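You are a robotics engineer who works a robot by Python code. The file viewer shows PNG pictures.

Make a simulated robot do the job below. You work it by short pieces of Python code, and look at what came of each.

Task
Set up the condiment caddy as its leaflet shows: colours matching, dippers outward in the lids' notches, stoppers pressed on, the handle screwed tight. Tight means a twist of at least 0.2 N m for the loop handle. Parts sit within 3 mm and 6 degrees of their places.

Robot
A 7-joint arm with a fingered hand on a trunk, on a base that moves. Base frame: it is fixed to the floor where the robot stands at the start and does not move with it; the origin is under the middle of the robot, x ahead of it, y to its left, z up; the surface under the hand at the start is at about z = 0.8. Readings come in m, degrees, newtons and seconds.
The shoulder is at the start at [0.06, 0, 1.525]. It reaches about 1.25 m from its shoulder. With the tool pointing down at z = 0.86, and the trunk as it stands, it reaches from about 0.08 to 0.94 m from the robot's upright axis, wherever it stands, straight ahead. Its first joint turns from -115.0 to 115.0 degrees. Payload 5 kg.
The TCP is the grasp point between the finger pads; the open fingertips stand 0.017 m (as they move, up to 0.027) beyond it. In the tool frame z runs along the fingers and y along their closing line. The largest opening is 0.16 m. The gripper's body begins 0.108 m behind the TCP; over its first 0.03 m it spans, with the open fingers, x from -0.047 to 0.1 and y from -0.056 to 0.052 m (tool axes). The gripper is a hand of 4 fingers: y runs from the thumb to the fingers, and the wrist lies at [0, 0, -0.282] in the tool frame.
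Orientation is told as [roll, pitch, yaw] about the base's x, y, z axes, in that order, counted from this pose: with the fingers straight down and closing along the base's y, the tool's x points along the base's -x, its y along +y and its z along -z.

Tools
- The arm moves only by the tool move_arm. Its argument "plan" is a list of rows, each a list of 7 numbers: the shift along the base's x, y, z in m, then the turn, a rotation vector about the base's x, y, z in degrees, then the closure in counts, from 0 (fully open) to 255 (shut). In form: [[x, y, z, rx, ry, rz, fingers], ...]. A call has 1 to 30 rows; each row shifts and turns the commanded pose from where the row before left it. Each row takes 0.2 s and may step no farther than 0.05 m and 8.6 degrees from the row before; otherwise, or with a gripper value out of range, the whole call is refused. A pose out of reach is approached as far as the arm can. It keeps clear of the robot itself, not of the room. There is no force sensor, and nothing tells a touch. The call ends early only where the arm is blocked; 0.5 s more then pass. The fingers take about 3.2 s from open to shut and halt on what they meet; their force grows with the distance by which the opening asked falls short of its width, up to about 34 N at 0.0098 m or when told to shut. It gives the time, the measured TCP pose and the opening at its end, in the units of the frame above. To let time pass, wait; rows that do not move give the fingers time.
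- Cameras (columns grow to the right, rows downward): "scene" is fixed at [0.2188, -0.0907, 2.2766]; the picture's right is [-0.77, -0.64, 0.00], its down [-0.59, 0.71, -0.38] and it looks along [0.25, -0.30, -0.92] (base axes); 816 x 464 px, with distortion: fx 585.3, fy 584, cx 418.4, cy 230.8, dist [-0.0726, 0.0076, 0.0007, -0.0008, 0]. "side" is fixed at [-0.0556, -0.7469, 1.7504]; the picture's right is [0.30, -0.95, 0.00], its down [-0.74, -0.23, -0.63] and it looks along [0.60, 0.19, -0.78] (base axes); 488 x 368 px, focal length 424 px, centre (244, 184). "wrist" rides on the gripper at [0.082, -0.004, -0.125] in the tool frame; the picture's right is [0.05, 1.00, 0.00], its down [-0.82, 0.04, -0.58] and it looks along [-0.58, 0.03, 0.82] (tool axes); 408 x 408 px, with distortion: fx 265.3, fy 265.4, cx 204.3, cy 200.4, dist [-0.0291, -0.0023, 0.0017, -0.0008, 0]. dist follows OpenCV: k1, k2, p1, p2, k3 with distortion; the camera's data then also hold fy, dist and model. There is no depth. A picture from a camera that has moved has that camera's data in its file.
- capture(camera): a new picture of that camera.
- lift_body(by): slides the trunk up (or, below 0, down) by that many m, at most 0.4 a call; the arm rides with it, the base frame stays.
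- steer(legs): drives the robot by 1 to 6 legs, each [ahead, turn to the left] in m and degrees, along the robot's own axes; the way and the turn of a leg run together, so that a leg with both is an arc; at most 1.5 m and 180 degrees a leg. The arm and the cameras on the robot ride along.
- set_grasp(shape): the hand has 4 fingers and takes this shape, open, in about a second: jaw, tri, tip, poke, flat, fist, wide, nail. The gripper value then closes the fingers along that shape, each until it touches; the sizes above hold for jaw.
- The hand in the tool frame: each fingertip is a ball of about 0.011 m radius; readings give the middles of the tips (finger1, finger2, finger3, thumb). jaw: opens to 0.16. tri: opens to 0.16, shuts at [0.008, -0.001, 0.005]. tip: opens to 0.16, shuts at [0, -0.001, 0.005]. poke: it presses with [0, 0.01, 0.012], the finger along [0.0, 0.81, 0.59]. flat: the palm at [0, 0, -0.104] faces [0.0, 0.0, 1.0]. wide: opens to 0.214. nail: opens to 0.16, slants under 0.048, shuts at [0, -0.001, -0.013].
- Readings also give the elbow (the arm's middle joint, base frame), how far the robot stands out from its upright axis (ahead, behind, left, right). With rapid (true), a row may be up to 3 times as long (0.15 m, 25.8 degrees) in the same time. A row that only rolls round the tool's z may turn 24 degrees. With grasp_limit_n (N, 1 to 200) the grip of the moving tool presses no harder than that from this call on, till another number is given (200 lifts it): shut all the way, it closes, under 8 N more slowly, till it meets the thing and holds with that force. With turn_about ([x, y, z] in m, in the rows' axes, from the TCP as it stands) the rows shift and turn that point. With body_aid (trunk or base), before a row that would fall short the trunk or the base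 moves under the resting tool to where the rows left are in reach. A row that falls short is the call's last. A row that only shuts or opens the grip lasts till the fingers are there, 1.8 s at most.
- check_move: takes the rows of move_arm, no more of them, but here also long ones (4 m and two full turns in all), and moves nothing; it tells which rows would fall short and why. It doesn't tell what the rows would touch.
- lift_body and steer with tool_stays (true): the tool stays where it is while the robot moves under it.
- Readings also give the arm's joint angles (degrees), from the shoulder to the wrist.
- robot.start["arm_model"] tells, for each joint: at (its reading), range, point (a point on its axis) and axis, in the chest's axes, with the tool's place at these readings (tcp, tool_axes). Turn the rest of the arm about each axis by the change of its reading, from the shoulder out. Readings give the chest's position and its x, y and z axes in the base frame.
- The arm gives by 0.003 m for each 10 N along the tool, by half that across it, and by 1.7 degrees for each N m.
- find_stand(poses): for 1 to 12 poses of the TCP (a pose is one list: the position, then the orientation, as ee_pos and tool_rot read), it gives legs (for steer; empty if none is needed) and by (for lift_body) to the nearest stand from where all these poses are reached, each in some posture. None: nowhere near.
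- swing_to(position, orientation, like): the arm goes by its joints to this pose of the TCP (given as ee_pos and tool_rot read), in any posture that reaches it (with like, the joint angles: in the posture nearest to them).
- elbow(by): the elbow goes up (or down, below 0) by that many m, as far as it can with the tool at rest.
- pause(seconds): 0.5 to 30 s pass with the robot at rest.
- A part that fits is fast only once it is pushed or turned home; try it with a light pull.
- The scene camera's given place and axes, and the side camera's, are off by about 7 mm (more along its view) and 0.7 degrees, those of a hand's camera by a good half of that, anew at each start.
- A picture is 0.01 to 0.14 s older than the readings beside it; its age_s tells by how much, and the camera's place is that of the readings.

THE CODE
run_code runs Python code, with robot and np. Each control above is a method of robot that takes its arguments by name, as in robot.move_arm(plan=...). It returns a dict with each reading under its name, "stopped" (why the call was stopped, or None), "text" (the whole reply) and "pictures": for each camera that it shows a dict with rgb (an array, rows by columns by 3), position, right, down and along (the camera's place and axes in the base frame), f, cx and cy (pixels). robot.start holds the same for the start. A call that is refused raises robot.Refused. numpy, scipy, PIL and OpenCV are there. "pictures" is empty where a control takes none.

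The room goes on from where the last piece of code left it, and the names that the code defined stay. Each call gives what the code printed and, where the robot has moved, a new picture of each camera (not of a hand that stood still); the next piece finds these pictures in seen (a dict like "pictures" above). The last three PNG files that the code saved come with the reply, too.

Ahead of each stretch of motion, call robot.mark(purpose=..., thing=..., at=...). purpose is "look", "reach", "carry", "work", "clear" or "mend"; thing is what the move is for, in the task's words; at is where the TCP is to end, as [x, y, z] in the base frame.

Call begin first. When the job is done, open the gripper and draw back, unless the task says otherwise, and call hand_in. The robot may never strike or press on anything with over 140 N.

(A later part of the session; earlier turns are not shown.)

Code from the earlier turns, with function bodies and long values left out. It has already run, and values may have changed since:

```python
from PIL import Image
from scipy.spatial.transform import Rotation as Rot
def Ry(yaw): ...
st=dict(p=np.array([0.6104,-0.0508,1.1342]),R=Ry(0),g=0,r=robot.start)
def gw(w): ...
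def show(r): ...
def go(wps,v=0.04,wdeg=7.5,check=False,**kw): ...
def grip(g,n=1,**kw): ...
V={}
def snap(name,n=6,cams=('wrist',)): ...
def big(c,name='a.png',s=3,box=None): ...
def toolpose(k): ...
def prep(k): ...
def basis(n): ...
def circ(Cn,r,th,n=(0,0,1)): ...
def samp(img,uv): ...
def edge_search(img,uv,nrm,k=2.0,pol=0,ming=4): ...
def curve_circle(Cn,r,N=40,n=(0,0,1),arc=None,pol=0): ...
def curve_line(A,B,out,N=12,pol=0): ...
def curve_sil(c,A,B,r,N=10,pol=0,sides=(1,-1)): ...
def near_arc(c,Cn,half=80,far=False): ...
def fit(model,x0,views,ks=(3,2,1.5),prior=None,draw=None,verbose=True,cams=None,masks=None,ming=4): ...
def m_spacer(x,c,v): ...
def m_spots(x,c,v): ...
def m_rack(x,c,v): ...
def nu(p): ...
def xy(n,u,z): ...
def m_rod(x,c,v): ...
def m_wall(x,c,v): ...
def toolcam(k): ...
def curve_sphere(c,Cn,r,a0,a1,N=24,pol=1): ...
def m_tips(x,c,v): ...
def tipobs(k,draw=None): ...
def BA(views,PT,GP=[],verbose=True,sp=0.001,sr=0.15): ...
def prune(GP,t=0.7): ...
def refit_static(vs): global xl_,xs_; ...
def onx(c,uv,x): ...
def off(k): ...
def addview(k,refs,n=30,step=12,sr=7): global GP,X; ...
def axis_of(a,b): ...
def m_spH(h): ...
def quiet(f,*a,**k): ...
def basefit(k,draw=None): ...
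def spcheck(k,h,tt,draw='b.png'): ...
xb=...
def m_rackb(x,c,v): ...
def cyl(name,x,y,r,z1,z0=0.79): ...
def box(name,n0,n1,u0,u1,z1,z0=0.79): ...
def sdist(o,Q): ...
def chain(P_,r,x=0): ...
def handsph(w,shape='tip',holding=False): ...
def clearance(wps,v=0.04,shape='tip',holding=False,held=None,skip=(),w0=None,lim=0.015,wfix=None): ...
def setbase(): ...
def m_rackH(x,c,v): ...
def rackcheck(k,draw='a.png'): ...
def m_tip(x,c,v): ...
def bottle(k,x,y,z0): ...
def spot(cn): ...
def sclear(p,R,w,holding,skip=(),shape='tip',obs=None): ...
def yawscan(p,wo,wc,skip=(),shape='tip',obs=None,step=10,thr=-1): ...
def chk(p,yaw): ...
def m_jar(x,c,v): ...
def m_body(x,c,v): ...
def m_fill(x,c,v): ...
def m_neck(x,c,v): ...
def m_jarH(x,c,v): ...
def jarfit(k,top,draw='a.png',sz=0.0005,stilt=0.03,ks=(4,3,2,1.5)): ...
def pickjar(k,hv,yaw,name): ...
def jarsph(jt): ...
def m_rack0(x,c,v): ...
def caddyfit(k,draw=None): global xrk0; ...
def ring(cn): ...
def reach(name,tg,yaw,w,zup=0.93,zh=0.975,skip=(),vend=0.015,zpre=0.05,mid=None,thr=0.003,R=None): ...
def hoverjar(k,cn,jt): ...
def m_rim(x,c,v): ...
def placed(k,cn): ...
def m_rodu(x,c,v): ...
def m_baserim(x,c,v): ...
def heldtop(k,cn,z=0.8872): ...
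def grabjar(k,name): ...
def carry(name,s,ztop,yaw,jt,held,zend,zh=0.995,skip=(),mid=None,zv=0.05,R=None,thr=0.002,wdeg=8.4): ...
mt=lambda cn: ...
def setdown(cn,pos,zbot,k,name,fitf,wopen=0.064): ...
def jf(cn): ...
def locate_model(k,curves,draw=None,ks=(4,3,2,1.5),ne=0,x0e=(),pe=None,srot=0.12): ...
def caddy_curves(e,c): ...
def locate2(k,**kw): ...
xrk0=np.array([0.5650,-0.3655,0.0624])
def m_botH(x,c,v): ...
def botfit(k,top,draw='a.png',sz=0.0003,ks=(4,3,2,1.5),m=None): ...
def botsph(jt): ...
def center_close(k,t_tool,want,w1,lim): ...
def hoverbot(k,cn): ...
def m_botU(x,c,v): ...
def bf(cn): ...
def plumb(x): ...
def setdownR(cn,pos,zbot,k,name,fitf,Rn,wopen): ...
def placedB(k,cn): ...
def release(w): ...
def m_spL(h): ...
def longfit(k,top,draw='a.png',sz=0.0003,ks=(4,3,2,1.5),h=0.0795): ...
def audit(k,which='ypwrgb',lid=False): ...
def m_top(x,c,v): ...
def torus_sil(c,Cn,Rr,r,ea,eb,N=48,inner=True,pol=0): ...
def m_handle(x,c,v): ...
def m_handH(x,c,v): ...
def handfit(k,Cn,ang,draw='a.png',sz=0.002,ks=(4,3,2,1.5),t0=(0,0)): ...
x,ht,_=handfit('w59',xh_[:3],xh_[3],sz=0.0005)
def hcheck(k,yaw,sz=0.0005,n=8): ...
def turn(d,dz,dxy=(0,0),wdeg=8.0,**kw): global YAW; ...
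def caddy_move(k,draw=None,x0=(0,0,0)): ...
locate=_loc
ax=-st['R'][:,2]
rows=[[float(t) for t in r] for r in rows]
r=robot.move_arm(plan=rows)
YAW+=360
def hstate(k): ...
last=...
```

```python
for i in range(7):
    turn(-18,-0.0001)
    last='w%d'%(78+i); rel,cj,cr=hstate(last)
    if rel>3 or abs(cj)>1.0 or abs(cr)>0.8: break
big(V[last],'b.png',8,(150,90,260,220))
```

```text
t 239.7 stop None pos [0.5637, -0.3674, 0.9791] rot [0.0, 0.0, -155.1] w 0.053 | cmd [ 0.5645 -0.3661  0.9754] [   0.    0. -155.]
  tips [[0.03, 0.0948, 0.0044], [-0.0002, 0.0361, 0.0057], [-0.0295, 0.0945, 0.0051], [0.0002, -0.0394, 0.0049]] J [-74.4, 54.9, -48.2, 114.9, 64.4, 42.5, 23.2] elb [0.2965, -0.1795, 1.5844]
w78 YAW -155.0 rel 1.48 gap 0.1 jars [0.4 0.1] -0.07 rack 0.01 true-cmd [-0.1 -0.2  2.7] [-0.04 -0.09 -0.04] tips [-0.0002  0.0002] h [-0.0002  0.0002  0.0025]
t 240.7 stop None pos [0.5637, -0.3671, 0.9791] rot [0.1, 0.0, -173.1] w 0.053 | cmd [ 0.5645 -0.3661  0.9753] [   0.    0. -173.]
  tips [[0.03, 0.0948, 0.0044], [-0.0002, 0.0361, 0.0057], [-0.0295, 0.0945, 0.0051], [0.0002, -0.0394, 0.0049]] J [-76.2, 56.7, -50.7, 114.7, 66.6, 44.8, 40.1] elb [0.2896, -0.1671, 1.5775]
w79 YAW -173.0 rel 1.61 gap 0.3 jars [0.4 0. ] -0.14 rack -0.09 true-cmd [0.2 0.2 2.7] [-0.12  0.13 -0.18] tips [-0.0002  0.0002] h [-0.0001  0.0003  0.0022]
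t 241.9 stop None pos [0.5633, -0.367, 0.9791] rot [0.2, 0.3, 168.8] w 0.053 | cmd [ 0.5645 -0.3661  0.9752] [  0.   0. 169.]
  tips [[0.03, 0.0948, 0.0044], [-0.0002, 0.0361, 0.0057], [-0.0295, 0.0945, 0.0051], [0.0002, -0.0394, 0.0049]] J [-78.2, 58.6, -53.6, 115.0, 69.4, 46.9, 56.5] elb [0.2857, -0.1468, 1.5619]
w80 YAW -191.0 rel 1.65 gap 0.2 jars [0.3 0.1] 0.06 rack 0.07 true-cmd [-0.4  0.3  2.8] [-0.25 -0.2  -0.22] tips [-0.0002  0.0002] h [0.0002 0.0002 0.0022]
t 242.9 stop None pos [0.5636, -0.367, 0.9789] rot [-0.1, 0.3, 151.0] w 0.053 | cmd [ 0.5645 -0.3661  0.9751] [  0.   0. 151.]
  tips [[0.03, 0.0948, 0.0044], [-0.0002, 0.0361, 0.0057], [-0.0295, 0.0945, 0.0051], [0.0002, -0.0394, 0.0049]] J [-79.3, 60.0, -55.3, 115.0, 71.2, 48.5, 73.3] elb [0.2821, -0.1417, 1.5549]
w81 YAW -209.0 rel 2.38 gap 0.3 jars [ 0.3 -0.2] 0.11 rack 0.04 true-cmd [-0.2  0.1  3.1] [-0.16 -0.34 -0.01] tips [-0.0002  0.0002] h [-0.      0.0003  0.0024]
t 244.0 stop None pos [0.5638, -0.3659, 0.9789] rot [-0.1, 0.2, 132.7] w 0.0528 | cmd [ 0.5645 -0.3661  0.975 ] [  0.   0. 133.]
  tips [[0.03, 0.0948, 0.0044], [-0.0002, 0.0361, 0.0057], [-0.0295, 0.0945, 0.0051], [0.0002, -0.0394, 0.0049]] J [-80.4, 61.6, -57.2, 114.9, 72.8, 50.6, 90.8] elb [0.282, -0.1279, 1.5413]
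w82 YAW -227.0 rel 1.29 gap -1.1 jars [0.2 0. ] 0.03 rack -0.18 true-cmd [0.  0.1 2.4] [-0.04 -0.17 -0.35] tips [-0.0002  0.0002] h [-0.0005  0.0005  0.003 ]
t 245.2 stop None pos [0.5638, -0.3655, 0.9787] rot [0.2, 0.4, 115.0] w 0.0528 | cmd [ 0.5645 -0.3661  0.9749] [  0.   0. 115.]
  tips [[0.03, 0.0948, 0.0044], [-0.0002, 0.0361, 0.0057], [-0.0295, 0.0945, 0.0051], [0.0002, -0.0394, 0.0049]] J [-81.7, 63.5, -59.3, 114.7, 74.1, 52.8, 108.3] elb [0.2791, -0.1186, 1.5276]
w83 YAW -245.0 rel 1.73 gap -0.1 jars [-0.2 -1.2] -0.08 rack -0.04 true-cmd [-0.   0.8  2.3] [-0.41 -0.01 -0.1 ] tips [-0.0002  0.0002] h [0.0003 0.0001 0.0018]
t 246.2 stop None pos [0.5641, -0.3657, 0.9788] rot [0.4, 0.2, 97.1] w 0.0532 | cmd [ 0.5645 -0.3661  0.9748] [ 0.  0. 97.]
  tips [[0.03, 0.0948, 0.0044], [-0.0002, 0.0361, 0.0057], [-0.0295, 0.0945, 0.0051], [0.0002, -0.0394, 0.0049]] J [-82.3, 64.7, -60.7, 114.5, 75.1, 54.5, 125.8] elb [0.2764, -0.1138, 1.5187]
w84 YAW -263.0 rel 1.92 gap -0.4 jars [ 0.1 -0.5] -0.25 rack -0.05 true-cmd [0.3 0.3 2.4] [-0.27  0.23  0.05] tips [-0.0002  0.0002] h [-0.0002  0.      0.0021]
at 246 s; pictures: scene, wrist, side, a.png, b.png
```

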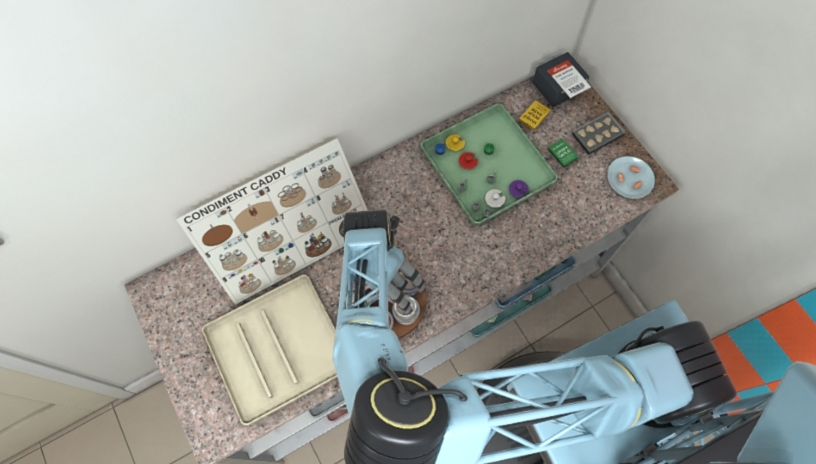

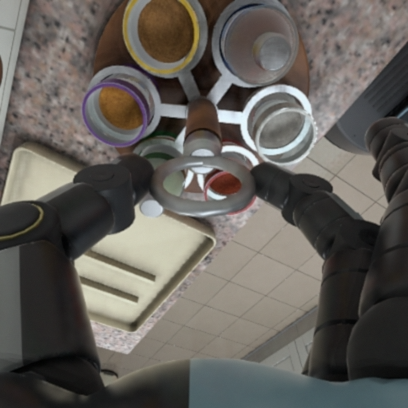

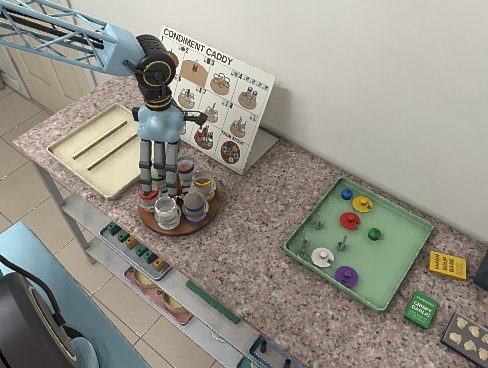

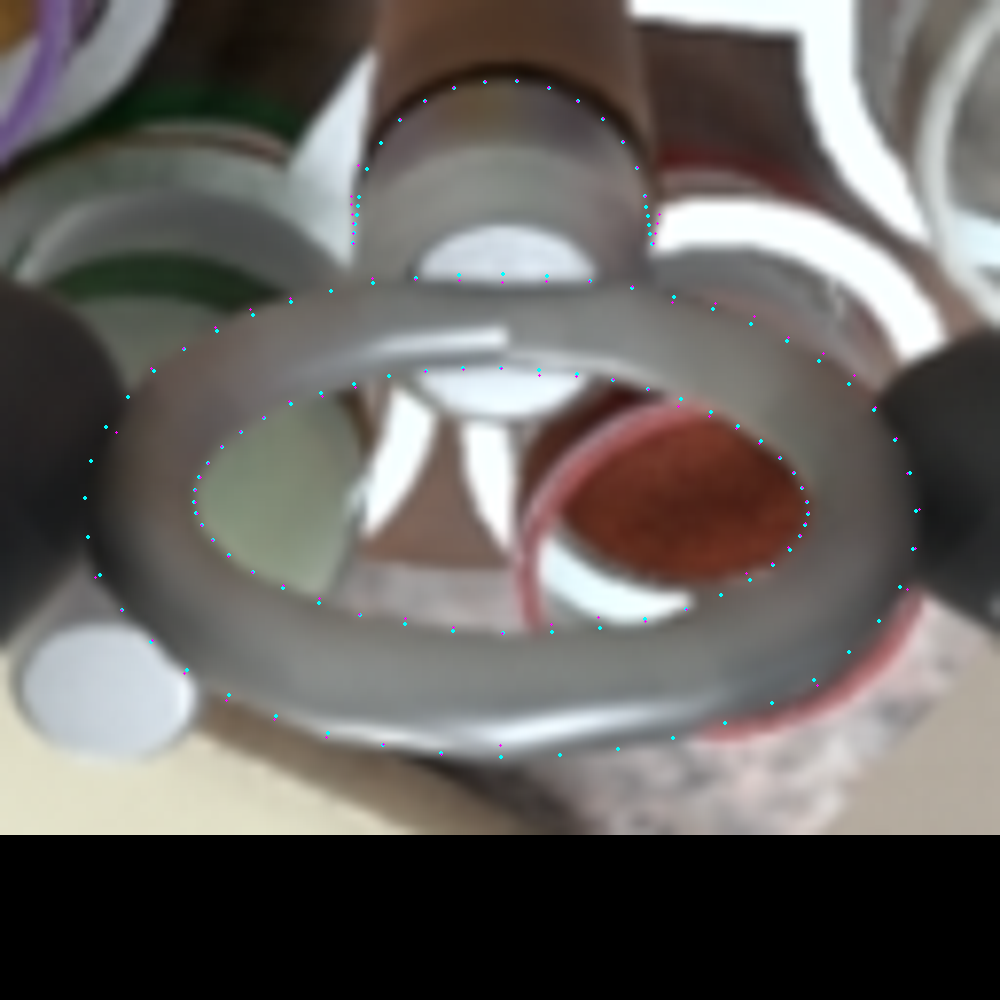

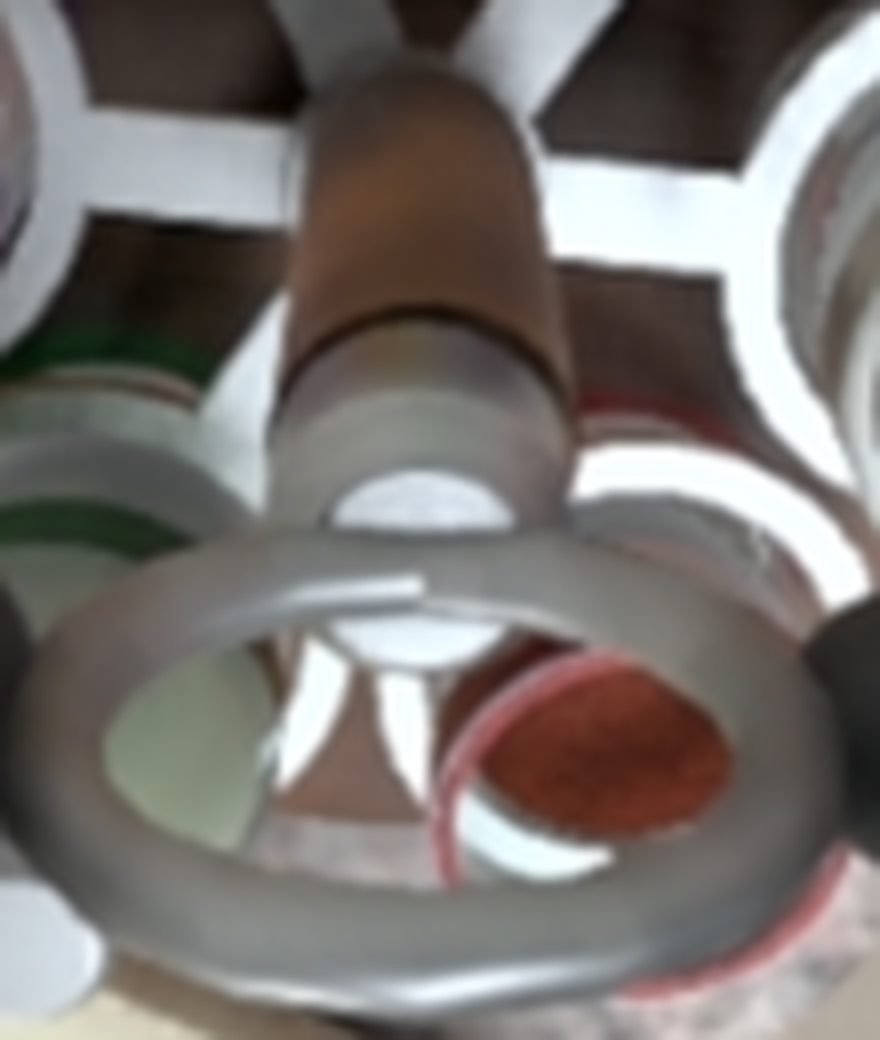

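```python
for i in range(2):
    turn(-19,-0.0001)
    last='w%d'%(85+i); rel,cj,cr=hstate(last)
    if rel>3.2 or abs(cj)>1.0 or abs(cr)>0.8: break
def crop(k,box=(170,105,240,165),s=7): return np.array(Image.fromarray(V[k]['rgb']).crop(box).resize(((box[2]-box[0])*s,(box[3]-box[1])*s),Image.BICUBIC))
Image.fromarray(np.hstack([crop('w68'),crop('w70'),crop(last)])).save('b.png')
```

```text
t 247.2 stop None pos [0.5642, -0.3658, 0.9789] rot [0.3, -0.1, 78.1] w 0.0532 | cmd [ 0.5645 -0.3661  0.9747] [ 0.  0. 78.]
  tips [[0.03, 0.0948, 0.0044], [-0.0002, 0.0361, 0.0057], [-0.0295, 0.0945, 0.0051], [0.0002, -0.0394, 0.0049]] J [-82.8, 66.0, -61.9, 114.5, 76.3, 56.3, 144.1] elb [0.273, -0.1078, 1.5088]
w85 YAW -282.0 rel 2.08 gap -0.2 jars [-0.3 -0.5] 0.03 rack -0.09 true-cmd [0.3 0.2 2.6] [0.04 0.4  0.15] tips [-0.0002  0.0002] h [-0.0001  0.      0.0019]
t 248.3 stop None pos [0.5651, -0.367, 0.9773] rot [0.4, 0.0, 58.9] w 0.053 | cmd [ 0.5645 -0.3661  0.9746] [ 0.  0. 59.]
  tips [[0.03, 0.0948, 0.0044], [-0.0002, 0.0361, 0.0057], [-0.0295, 0.0945, 0.0051], [0.0002, -0.0394, 0.0049]] J [-83.5, 67.1, -63.2, 114.5, 77.3, 57.7, 163.0] elb [0.2746, -0.1012, 1.5015]
w86 YAW -301.0 rel 2.90 gap -0.7 jars [-0.2 -0.4] 0.01 rack -0.05 true-cmd [0.8 0.1 2.3] [ 0.1   0.42 -0.23] tips [-0.0002  0.0002] h [-0.0003  0.0002  0.0021]
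at 248 s; pictures: scene, wrist, side, a.png, b.png
```

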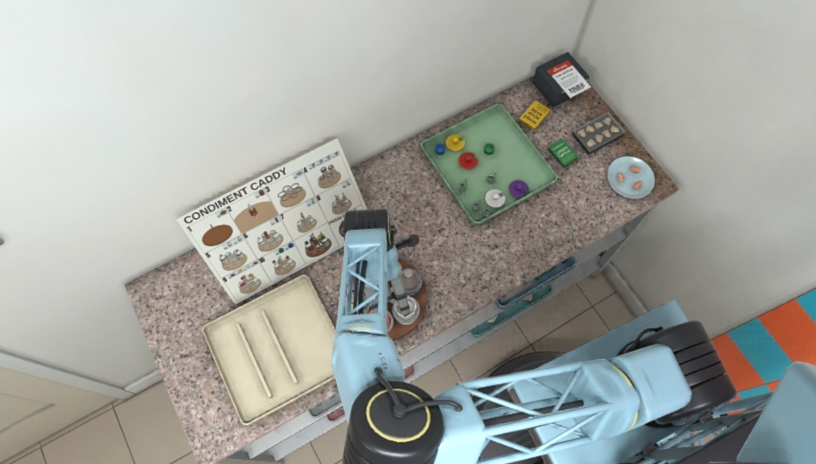

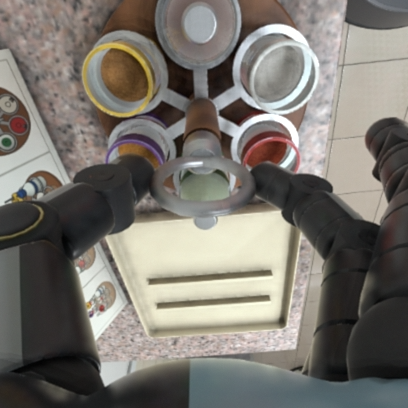

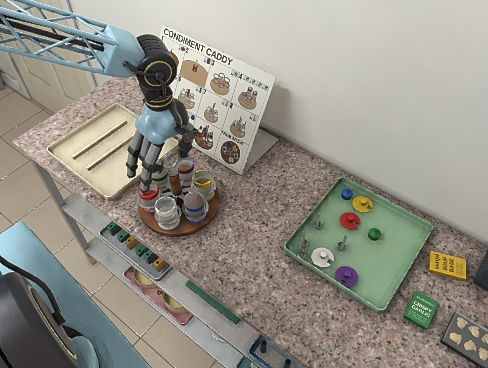

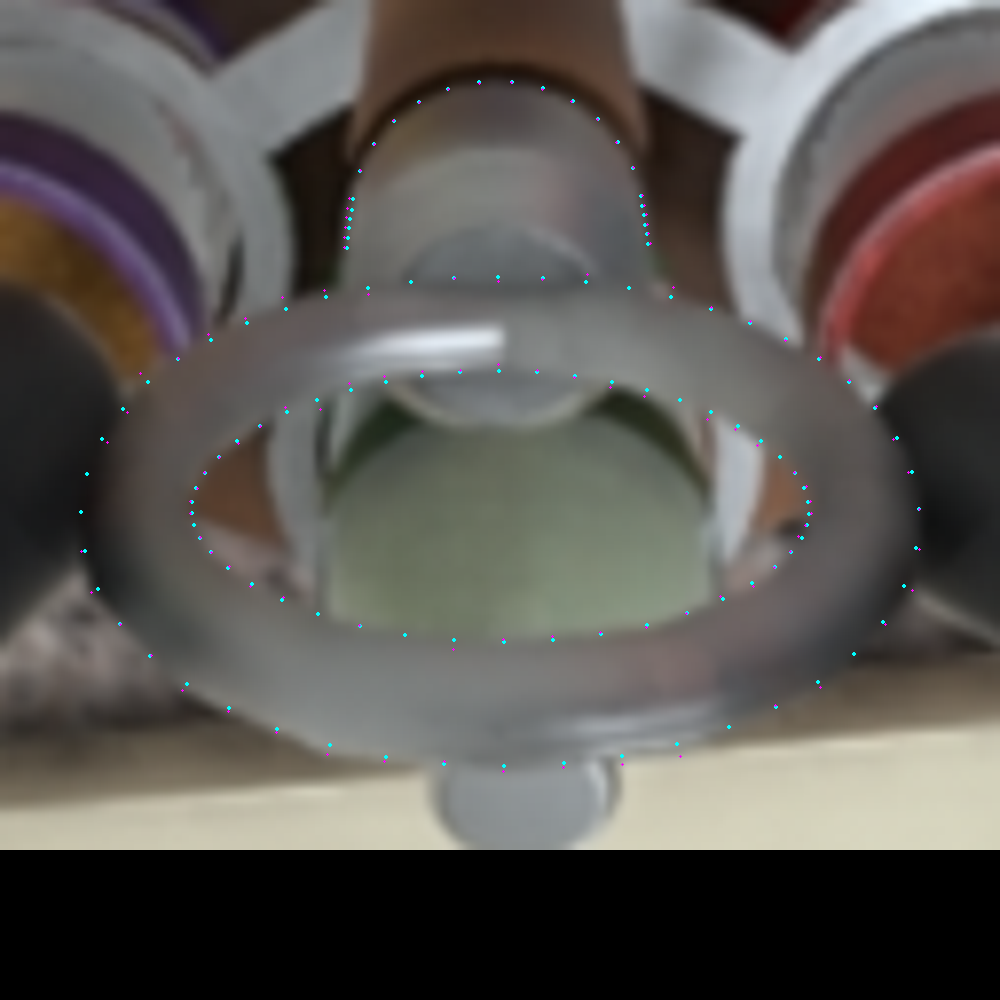

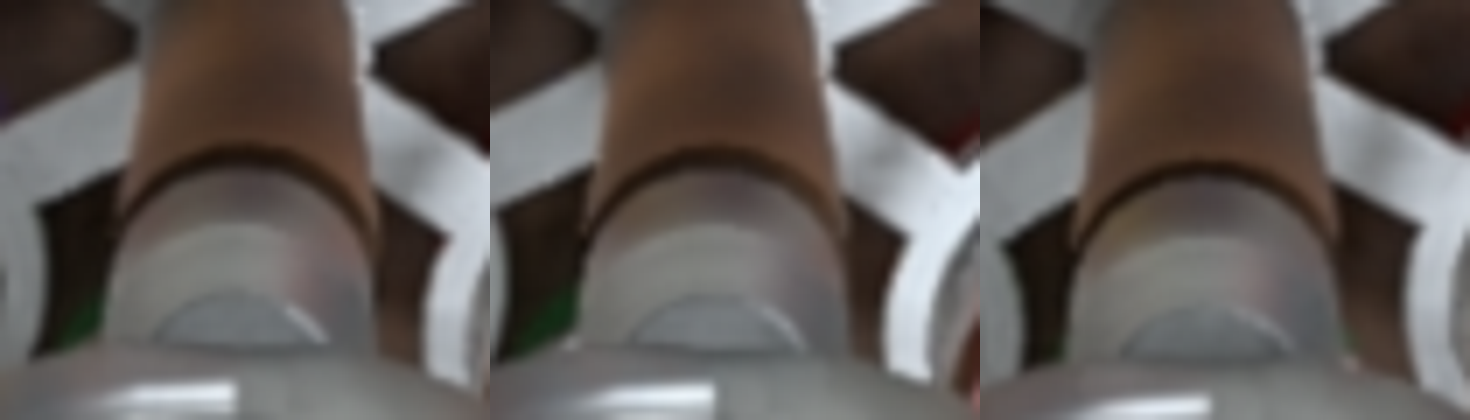

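```python
robot.mark(purpose='reach',thing='loop handle',at=[0.5645,-0.3661,0.9775])
go([(st['p']+[0,0,0.002],None,None)],grasp_limit_n=2)
grip(gw(0.076))
rows=[[0,0,0.001/8,0,0,22.5,float(st['g'])] for i in range(8)]
r=robot.move_arm(plan=rows); st['r']=r; st['p']=st['p']+[0,0,0.001]; YAW+=180; st['R']=Ry(YAW); show(r); print(YAW)
hcheck('w87',YAW,sz=0.003)
```

```text
t 248.9 stop None pos [0.565, -0.3675, 0.9785] rot [0.4, 0.0, 58.9] w 0.0541 | cmd [ 0.5645 -0.3661  0.9766] [ 0.  0. 59.]
  tips [[0.0294, 0.0938, 0.0053], [-0.0003, 0.037, 0.006], [-0.0299, 0.0931, 0.005], [0.0003, -0.0392, 0.0042]] J [-83.6, 67.0, -63.2, 114.5, 77.2, 57.7, 162.9] elb [0.2726, -0.1031, 1.5014]
t 250.6 stop None pos [0.5648, -0.3679, 0.9786] rot [0.3, 0.1, 58.8] w 0.0748 | cmd [ 0.5645 -0.3661  0.9766] [ 0.  0. 59.]
  tips [[0.0302, 0.1213, -0.013], [-0.0005, 0.0474, 0.0064], [-0.0296, 0.1236, -0.0146], [0.0012, -0.0499, 0.0041]] J [-83.6, 67.0, -63.3, 114.6, 77.3, 57.6, 162.9] elb [0.2721, -0.1028, 1.4979]
t 253.0 stop None pos [0.5654, -0.3678, 0.9788] rot [0.2, -0.1, -120.7] w 0.0749 | cmd [ 0.5645 -0.3661  0.9776] [   0.    0. -121.]
  tips [[0.0299, 0.125, -0.0155], [-0.0005, 0.0474, 0.0064], [-0.0297, 0.1253, -0.0148], [0.0012, -0.0499, 0.0041]] J [-70.7, 51.9, -42.8, 114.8, 59.2, 38.3, -7.7] elb [0.2997, -0.206, 1.6065]
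-121.0
w87 n 160 mad mm 0.04 d [ 1.1 -0.5  0.9] [-0.   -0.07 -0.01] sd [0.11 0.09 0.12] | true-cmd [ 0.3 -0.   0.5] [-0.21 -0.14  0.22]
x [ 0.5646 -0.3665  0.9756 -3.6529  0.0012  0.006 ] sd(mm) [0.07 0.12 0.2  2.42 1.95 1.95] n 111 mad px 0.2
  centre in tool [-0.0004  0.0001  0.0024] bottom [ 0.5646 -0.3668  0.9295] angle -209.3 rel 1.49
  nut-rod [-0.01 -0.39] gap to spacer 0.1
at 253 s; pictures: scene, wrist, side, a.png
```

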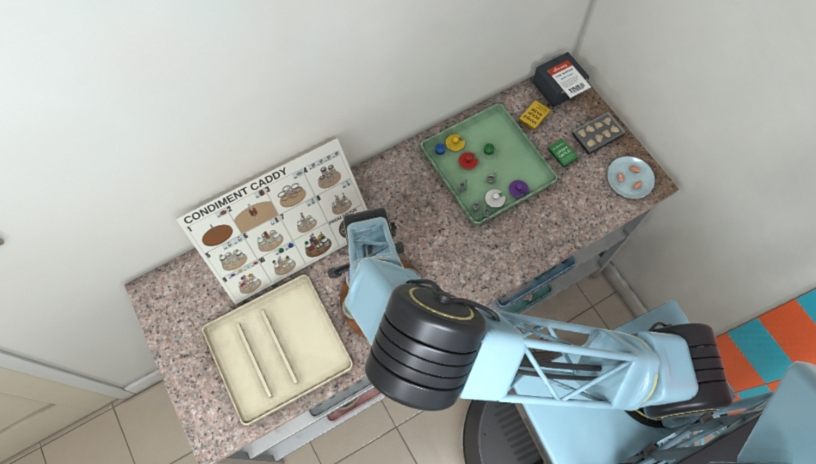

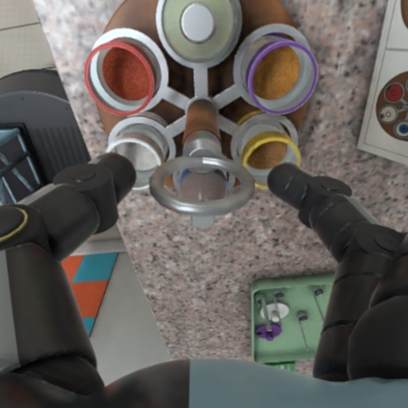

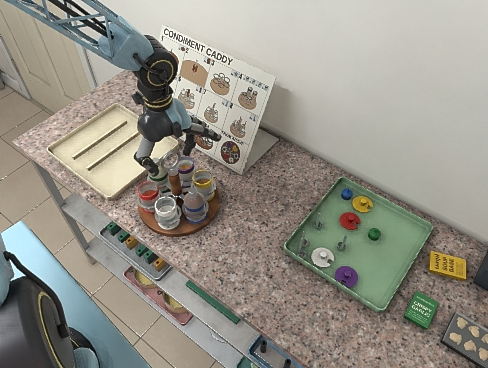

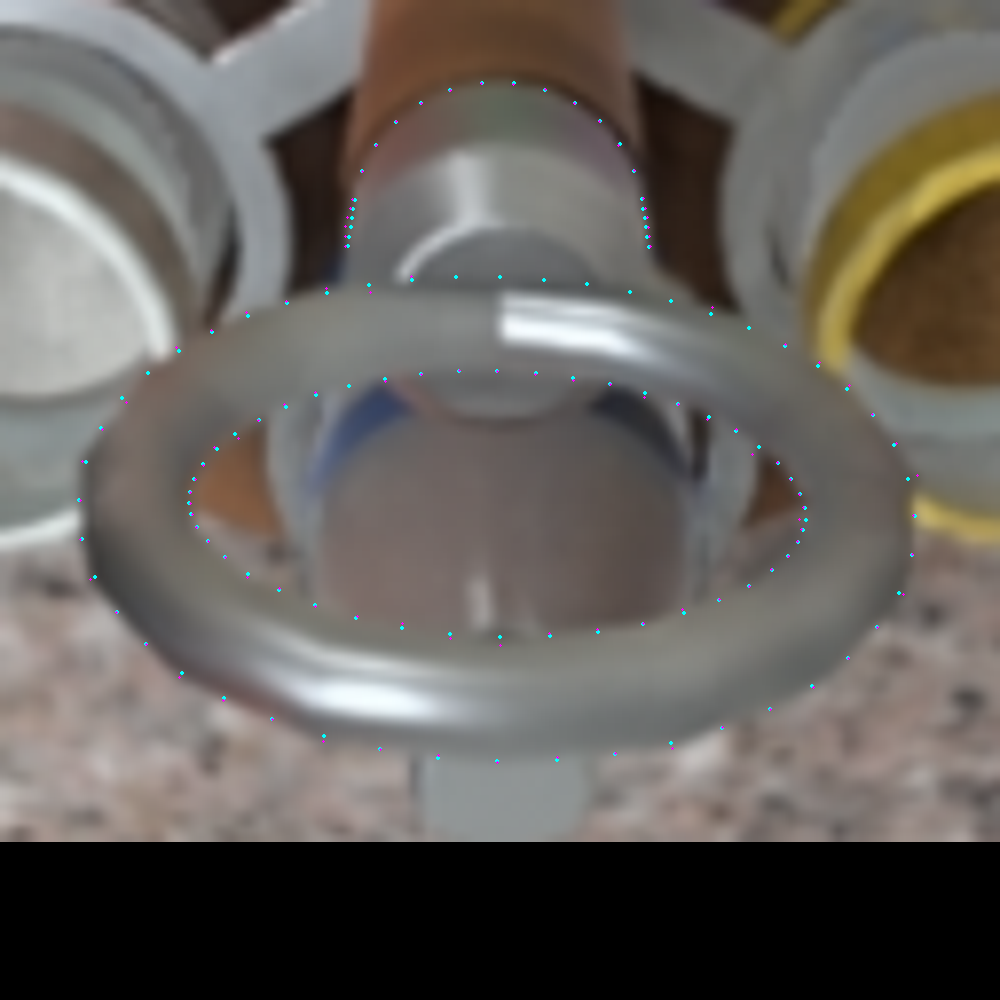

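```python
go([(st['p']+[0,0,0.003],None,gw(0.066))],v=0.004)
grip(255,grasp_limit_n=30)
hstate('w88')
robot.mark(purpose='work',thing='loop handle',at=[0.5645,-0.3661,0.977])
for i in range(5):
    turn(-14,-0.0032 if i==0 else -0.00005)
    last='w%d'%(89+i); rel,cj,cr=hstate(last)
    if rel>4.5 or abs(cj)>1.0 or abs(cr)>0.8: break
```

```text
t 253.7 stop None pos [0.565, -0.3673, 0.9819] rot [0.2, -0.1, -121.1] w 0.0694 | cmd [ 0.5645 -0.3661  0.9806] [   0.    0. -121.]
  tips [[0.03, 0.1237, -0.0139], [-0.0002, 0.0446, 0.0063], [-0.0295, 0.1236, -0.0137], [0.0002, -0.0481, 0.0038]] J [-70.8, 51.7, -43.1, 114.8, 58.9, 38.6, -7.2] elb [0.3031, -0.2059, 1.6115]
t 254.8 stop None pos [0.5653, -0.3674, 0.9819] rot [0.1, -0.1, -121.1] w 0.0537 | cmd [ 0.5645 -0.3661  0.9806] [   0.    0. -121.]
  tips [[0.0296, 0.1156, -0.0069], [-0.0002, 0.0363, 0.0058], [-0.0299, 0.1192, -0.0099], [-0.0004, -0.0398, 0.0036]] J [-70.8, 51.8, -43.1, 114.7, 58.9, 38.7, -7.1] elb [0.3031, -0.2059, 1.6115]
w88 YAW -121.0 rel 2.32 gap 0.6 jars [0.3 0.2] -0.21 rack 0.01 true-cmd [ 0.9 -0.5  0.2] [-0.18 -0.04 -0.14] tips [-0.0002 -0.0004] h [-0.     -0.0008  0.0046]
t 255.9 stop None pos [0.5653, -0.3677, 0.9819] rot [0.1, -0.1, -135.2] w 0.0534 | cmd [ 0.5645 -0.3661  0.9774] [   0.    0. -135.]
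  tips [[0.0309, 0.1078, -0.0009], [-0.0002, 0.0363, 0.0058], [-0.0303, 0.0982, 0.0032], [-0.0004, -0.0398, 0.0036]] J [-72.6, 53.2, -45.7, 114.7, 61.3, 40.6, 5.3] elb [0.2984, -0.1919, 1.5963]
w89 YAW -135.0 rel 3.08 gap 0.1 jars [0.2 0.1] -0.25 rack 0.01 true-cmd [ 0.4 -0.3  2.5] [-0.17 -0.02 -0.19] tips [-0.0002 -0.0004] h [-0.0003 -0.0003  0.0043]
t 257.0 stop None pos [0.5649, -0.3677, 0.9819] rot [0.1, 0.1, -148.9] w 0.0531 | cmd [ 0.5645 -0.3661  0.9773] [   0.    0. -149.]
  tips [[0.0309, 0.1078, -0.0009], [-0.0002, 0.0363, 0.0058], [-0.0303, 0.0952, 0.0038], [0.0005, -0.0385, 0.004]] J [-74.3, 54.7, -48.1, 114.9, 64.1, 42.3, 17.2] elb [0.2918, -0.1805, 1.591]
w90 YAW -149.0 rel 3.17 gap 0.1 jars [0.3 0.2] -0.09 rack -0.06 true-cmd [ 0.2 -0.3  2.6] [-0.11 -0.15 -0.06] tips [-0.0002  0.0005] h [-0.0002 -0.      0.0044]
t 258.0 stop None pos [0.5653, -0.3676, 0.9817] rot [0.0, 0.1, -163.0] w 0.0531 | cmd [ 0.5645 -0.3661  0.9773] [   0.    0. -163.]
  tips [[0.0309, 0.1078, -0.0009], [-0.0002, 0.0363, 0.0058], [-0.0303, 0.0952, 0.0038], [0.0005, -0.0385, 0.004]] J [-75.2, 55.7, -49.5, 114.8, 65.7, 43.7, 30.2] elb [0.2948, -0.1716, 1.5852]
w91 YAW -163.0 rel 3.48 gap 0.6 jars [0.2 0.1] -0.03 rack 0.01 true-cmd [ 0.4 -0.3  2.5] [ 0.17 -0.06 -0.01] tips [-0.0002  0.0005] h [-0.0001 -0.0001  0.0037]
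t 259.0 stop None pos [0.5649, -0.3676, 0.9817] rot [-0.3, 0.1, -177.4] w 0.0531 | cmd [ 0.5645 -0.3661  0.9772] [   0.    0. -177.]
  tips [[0.0309, 0.1078, -0.0009], [-0.0002, 0.0363, 0.0058], [-0.0303, 0.0952, 0.0038], [0.0005, -0.0385, 0.004]] J [-76.5, 56.8, -51.5, 115.0, 67.6, 45.5, 43.3] elb [0.289, -0.1617, 1.5748]
w92 YAW -177.0 rel 3.56 gap 0.1 jars [0.2 0. ] -0.1 rack -0.03 true-cmd [ 0.2 -0.2  2.6] [ 0.32 -0.12 -0.28] tips [-0.0002  0.0005] h [-0.0002 -0.      0.0042]
t 259.8 stop None pos [0.5649, -0.3674, 0.9816] rot [-0.1, 0.1, 168.8] w 0.0531 | cmd [ 0.5645 -0.3661  0.9772] [  0.   0. 169.]
  tips [[0.0309, 0.1078, -0.0009], [-0.0002, 0.0363, 0.0058], [-0.0303, 0.0952, 0.0038], [0.0005, -0.0385, 0.004]] J [-77.9, 58.4, -53.4, 114.9, 69.1, 47.0, 56.5] elb [0.288, -0.1532, 1.5663]
w93 YAW -191.0 rel 3.57 gap -0.2 jars [0.5 0.3] -0.09 rack 0.03 true-cmd [0.3 0.2 2.2] [-0.08 -0.1  -0.14] tips [-0.0002  0.0005] h [-0.      0.0001  0.004 ]
at 260 s; pictures: scene, wrist, side, a.png
```

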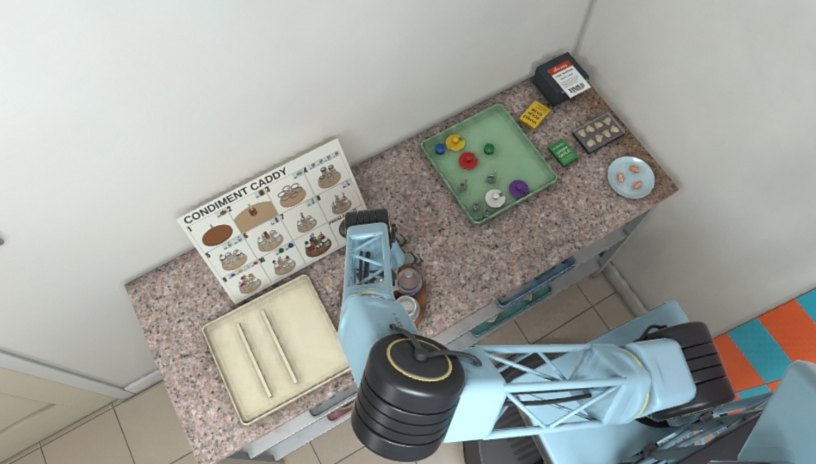

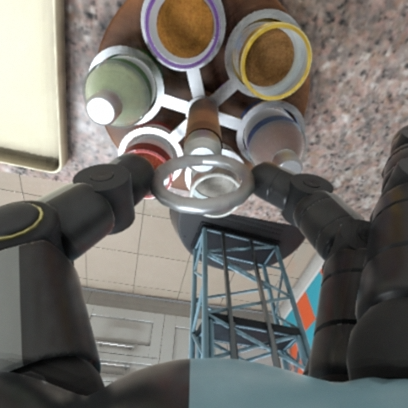

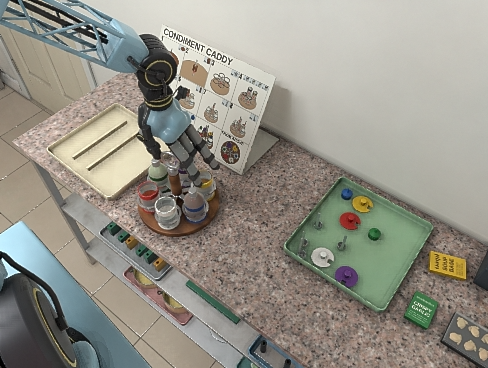

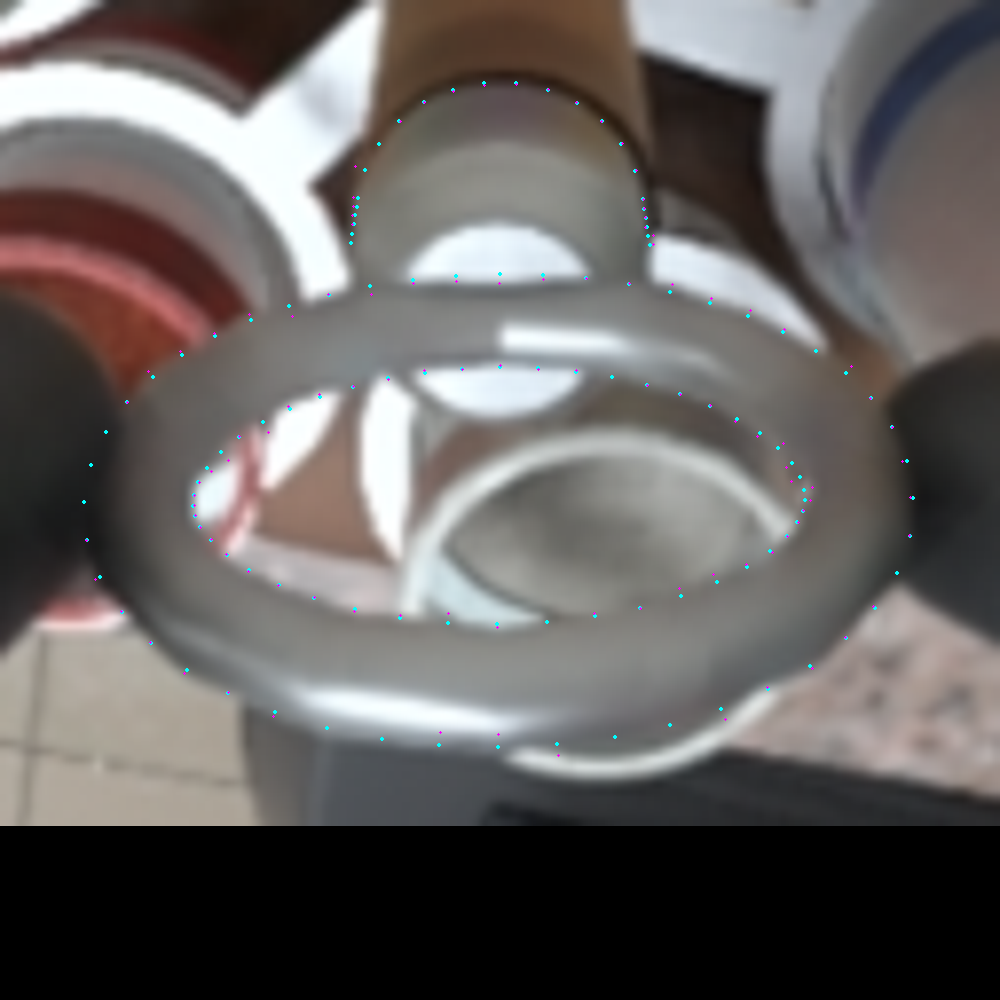

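```python
for i in range(7):
    turn(-15.5,-0.00007)
    last='w%d'%(94+i); rel,cj,cr=hstate(last)
    if rel>5.5 or abs(cj)>1.0 or abs(cr)>0.8: break
```

```text
t 260.8 stop None pos [0.5649, -0.3675, 0.9817] rot [-0.3, 0.0, 153.5] w 0.0531 | cmd [ 0.5645 -0.3661  0.9771] [  0.    0.  153.5]
  tips [[0.0309, 0.1078, -0.0009], [-0.0002, 0.0363, 0.0058], [-0.0303, 0.0952, 0.0038], [0.0005, -0.0385, 0.004]] J [-78.9, 59.6, -55.2, 114.9, 70.8, 48.8, 70.9] elb [0.2822, -0.1445, 1.5552]
w94 YAW -206.5 rel 4.35 gap -0.1 jars [0.4 0.1] -0.03 rack 0.04 true-cmd [ 0.4 -0.1  2.7] [ 0.24 -0.09 -0.13] tips [-0.0002  0.0005] h [-0.0003  0.0002  0.0044]
t 261.6 stop None pos [0.5649, -0.3671, 0.9803] rot [-0.1, -0.3, 138.1] w 0.053 | cmd [ 0.5645 -0.3661  0.977 ] [  0.   0. 138.]
  tips [[0.0309, 0.1078, -0.0009], [-0.0002, 0.0363, 0.0058], [-0.0303, 0.0952, 0.0038], [0.0005, -0.0385, 0.004]] J [-80.1, 61.3, -57.1, 114.8, 72.3, 50.9, 85.5] elb [0.2829, -0.1326, 1.5433]
w95 YAW -222.0 rel 3.45 gap -0.3 jars [ 0.6 -0.9] 0.12 rack -0.15 true-cmd [0.4 0.  2.4] [0.12 0.16 0.21] tips [-0.0002  0.0005] h [-0.      0.0004  0.0043]
t 262.7 stop None pos [0.5647, -0.367, 0.9803] rot [-0.2, 0.1, 122.2] w 0.053 | cmd [ 0.5645 -0.3661  0.9769] [  0.    0.  122.5]
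  tips [[0.0309, 0.1078, -0.0009], [-0.0002, 0.0363, 0.0058], [-0.0303, 0.0952, 0.0038], [0.0005, -0.0385, 0.004]] J [-81.4, 62.9, -58.9, 114.9, 74.0, 52.4, 100.9] elb [0.2787, -0.1224, 1.5327]
w96 YAW -237.5 rel 4.26 gap 0.1 jars [-0.  -1.8] -1.34 rack -0.09 true-cmd [0.2 0.2 2.2] [-0.12 -0.15 -0.38] tips [-0.0002  0.0005] h [0.0003 0.0001 0.0036]
at 263 s; pictures: scene, wrist, side, a.png
```

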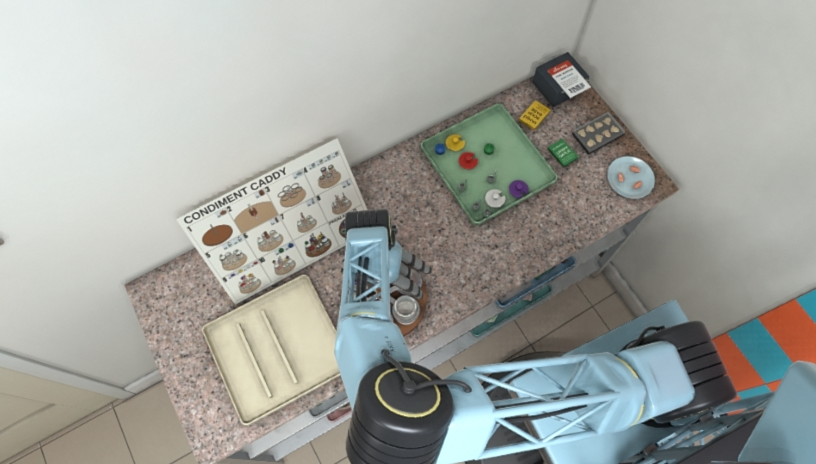

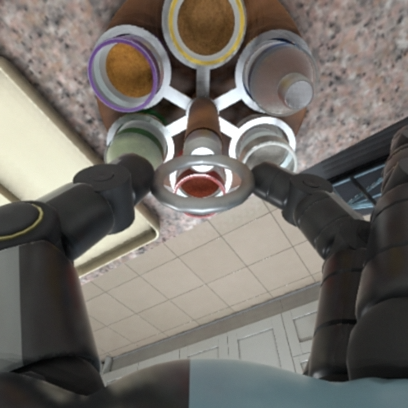

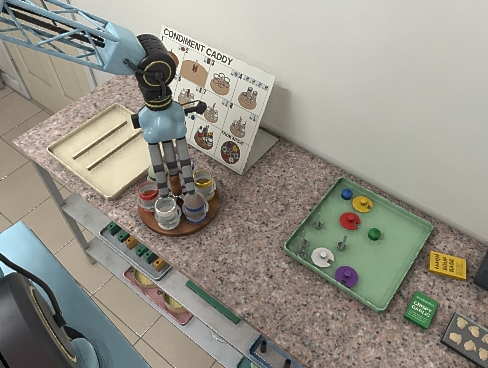

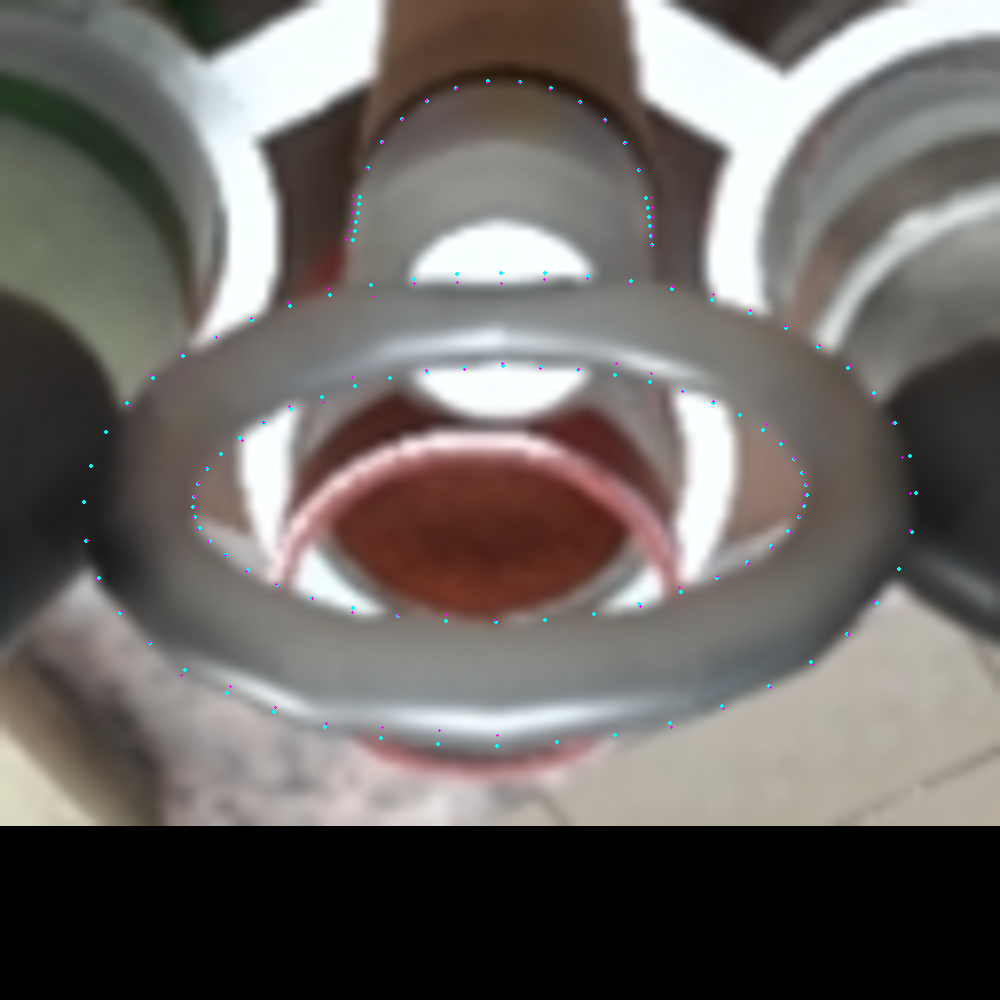

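```python
quiet(caddy_move,'w96',draw='a.png'); print(basefit('w96',draw='b.png'), xb)
print(quiet(caddy_move,'w83'),quiet(caddy_move,'w82'))
s=snap('w96',cams=('side',))
a=V['w66_side']['rgbf'][170:245,130:230]; b=s['rgbf'][170:245,130:230]
Image.fromarray(np.clip(np.hstack([a,b,128+2*(a-b)]),0,255).astype(np.uint8)).resize((1500,375),Image.BICUBIC).save('c.png')
```

```text
x [ 0.5648 -0.3662  0.8174  0.0731  0.0524  0.0296] sd(mm) [0.1  0.09 0.01 0.07 1.23 0.07] n 94 mad px 0.66
[ 0.5648 -0.3662  0.8174  0.0731  0.0524  0.0296] [ 0.5648 -0.3663  0.8174  0.073   0.0435  0.0295]
[-0.0002 -0.0012 -0.0013] [0.0002 0.     0.0006]
at 263 s; pictures: a.png, b.png, c.png
```

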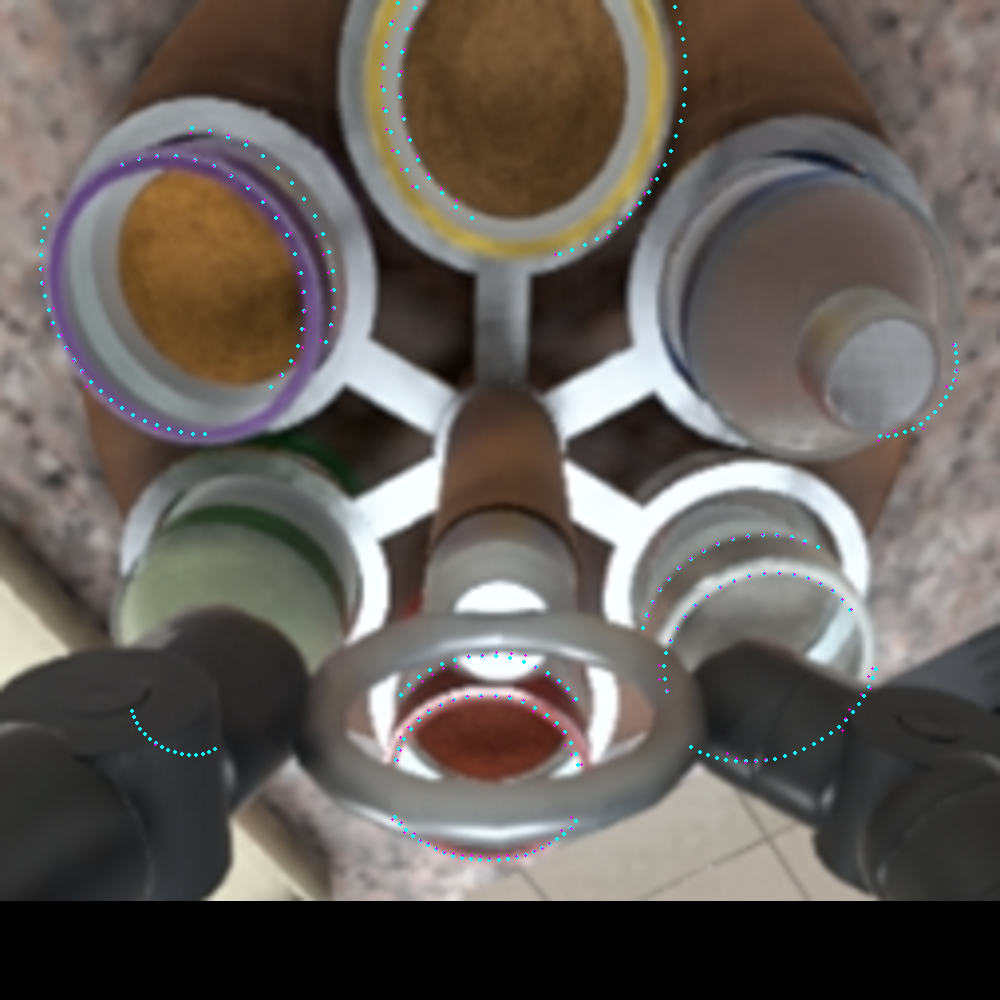

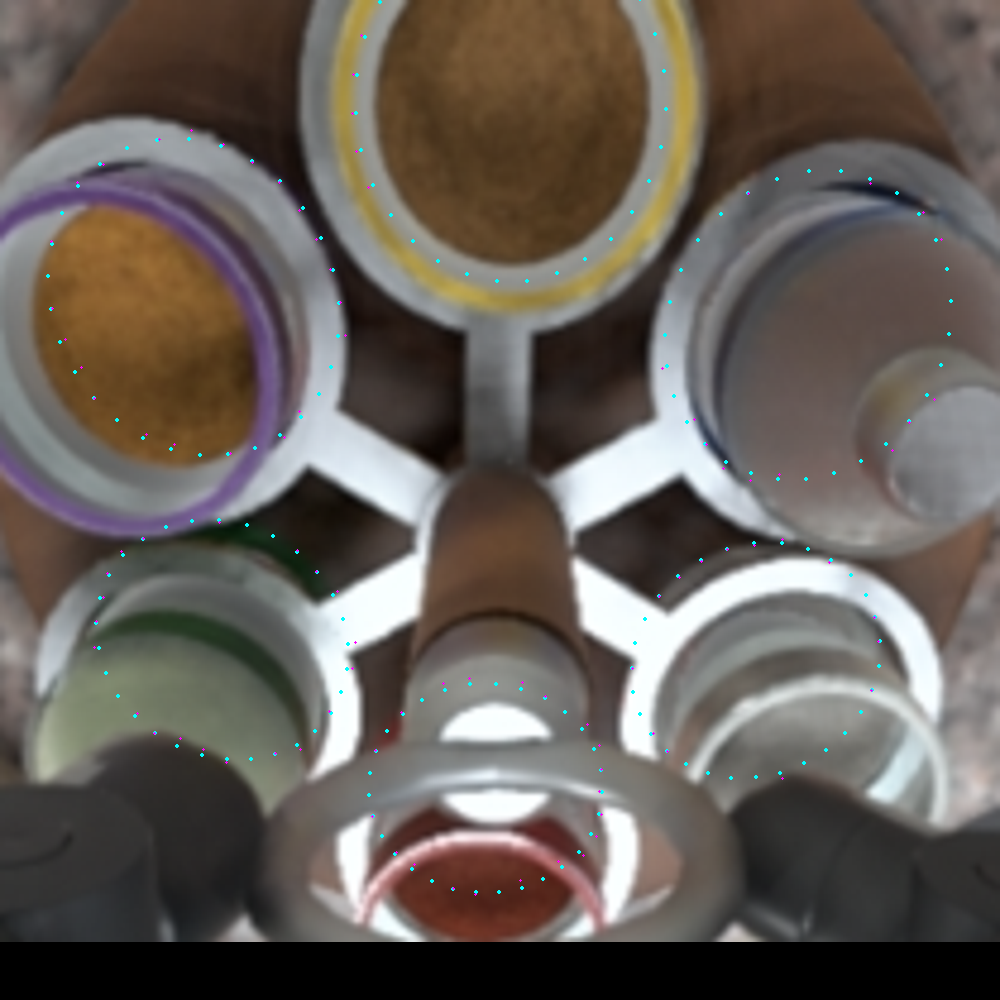

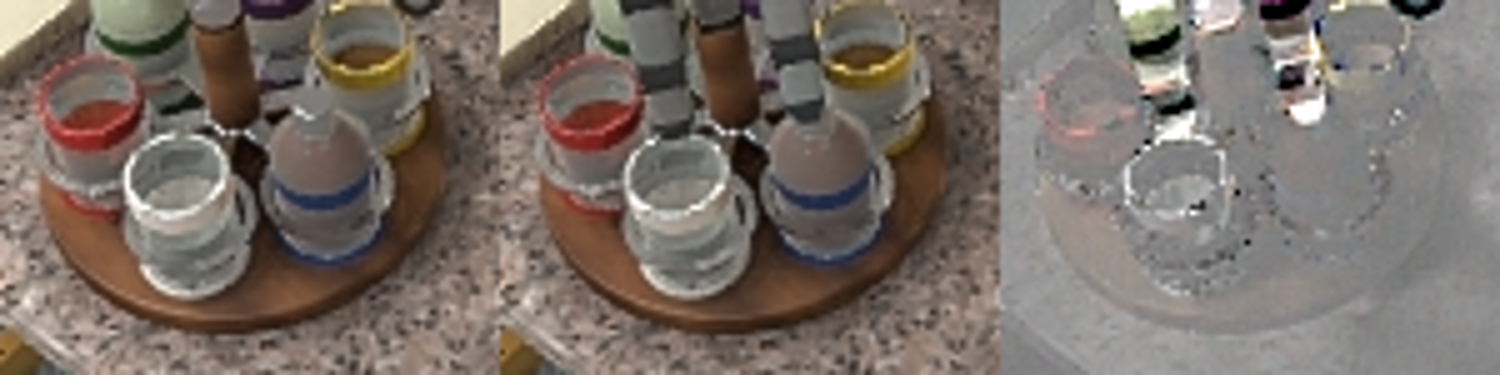

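```python
from scipy.ndimage import map_coordinates
import matplotlib
```

```text
Traceback (most recent call last):
  File "code90", line 3, in <module>
    import matplotlib
ModuleNotFoundError: No module named 'matplotlib'
at 263 s; pictures: none, as the robot has not moved
```

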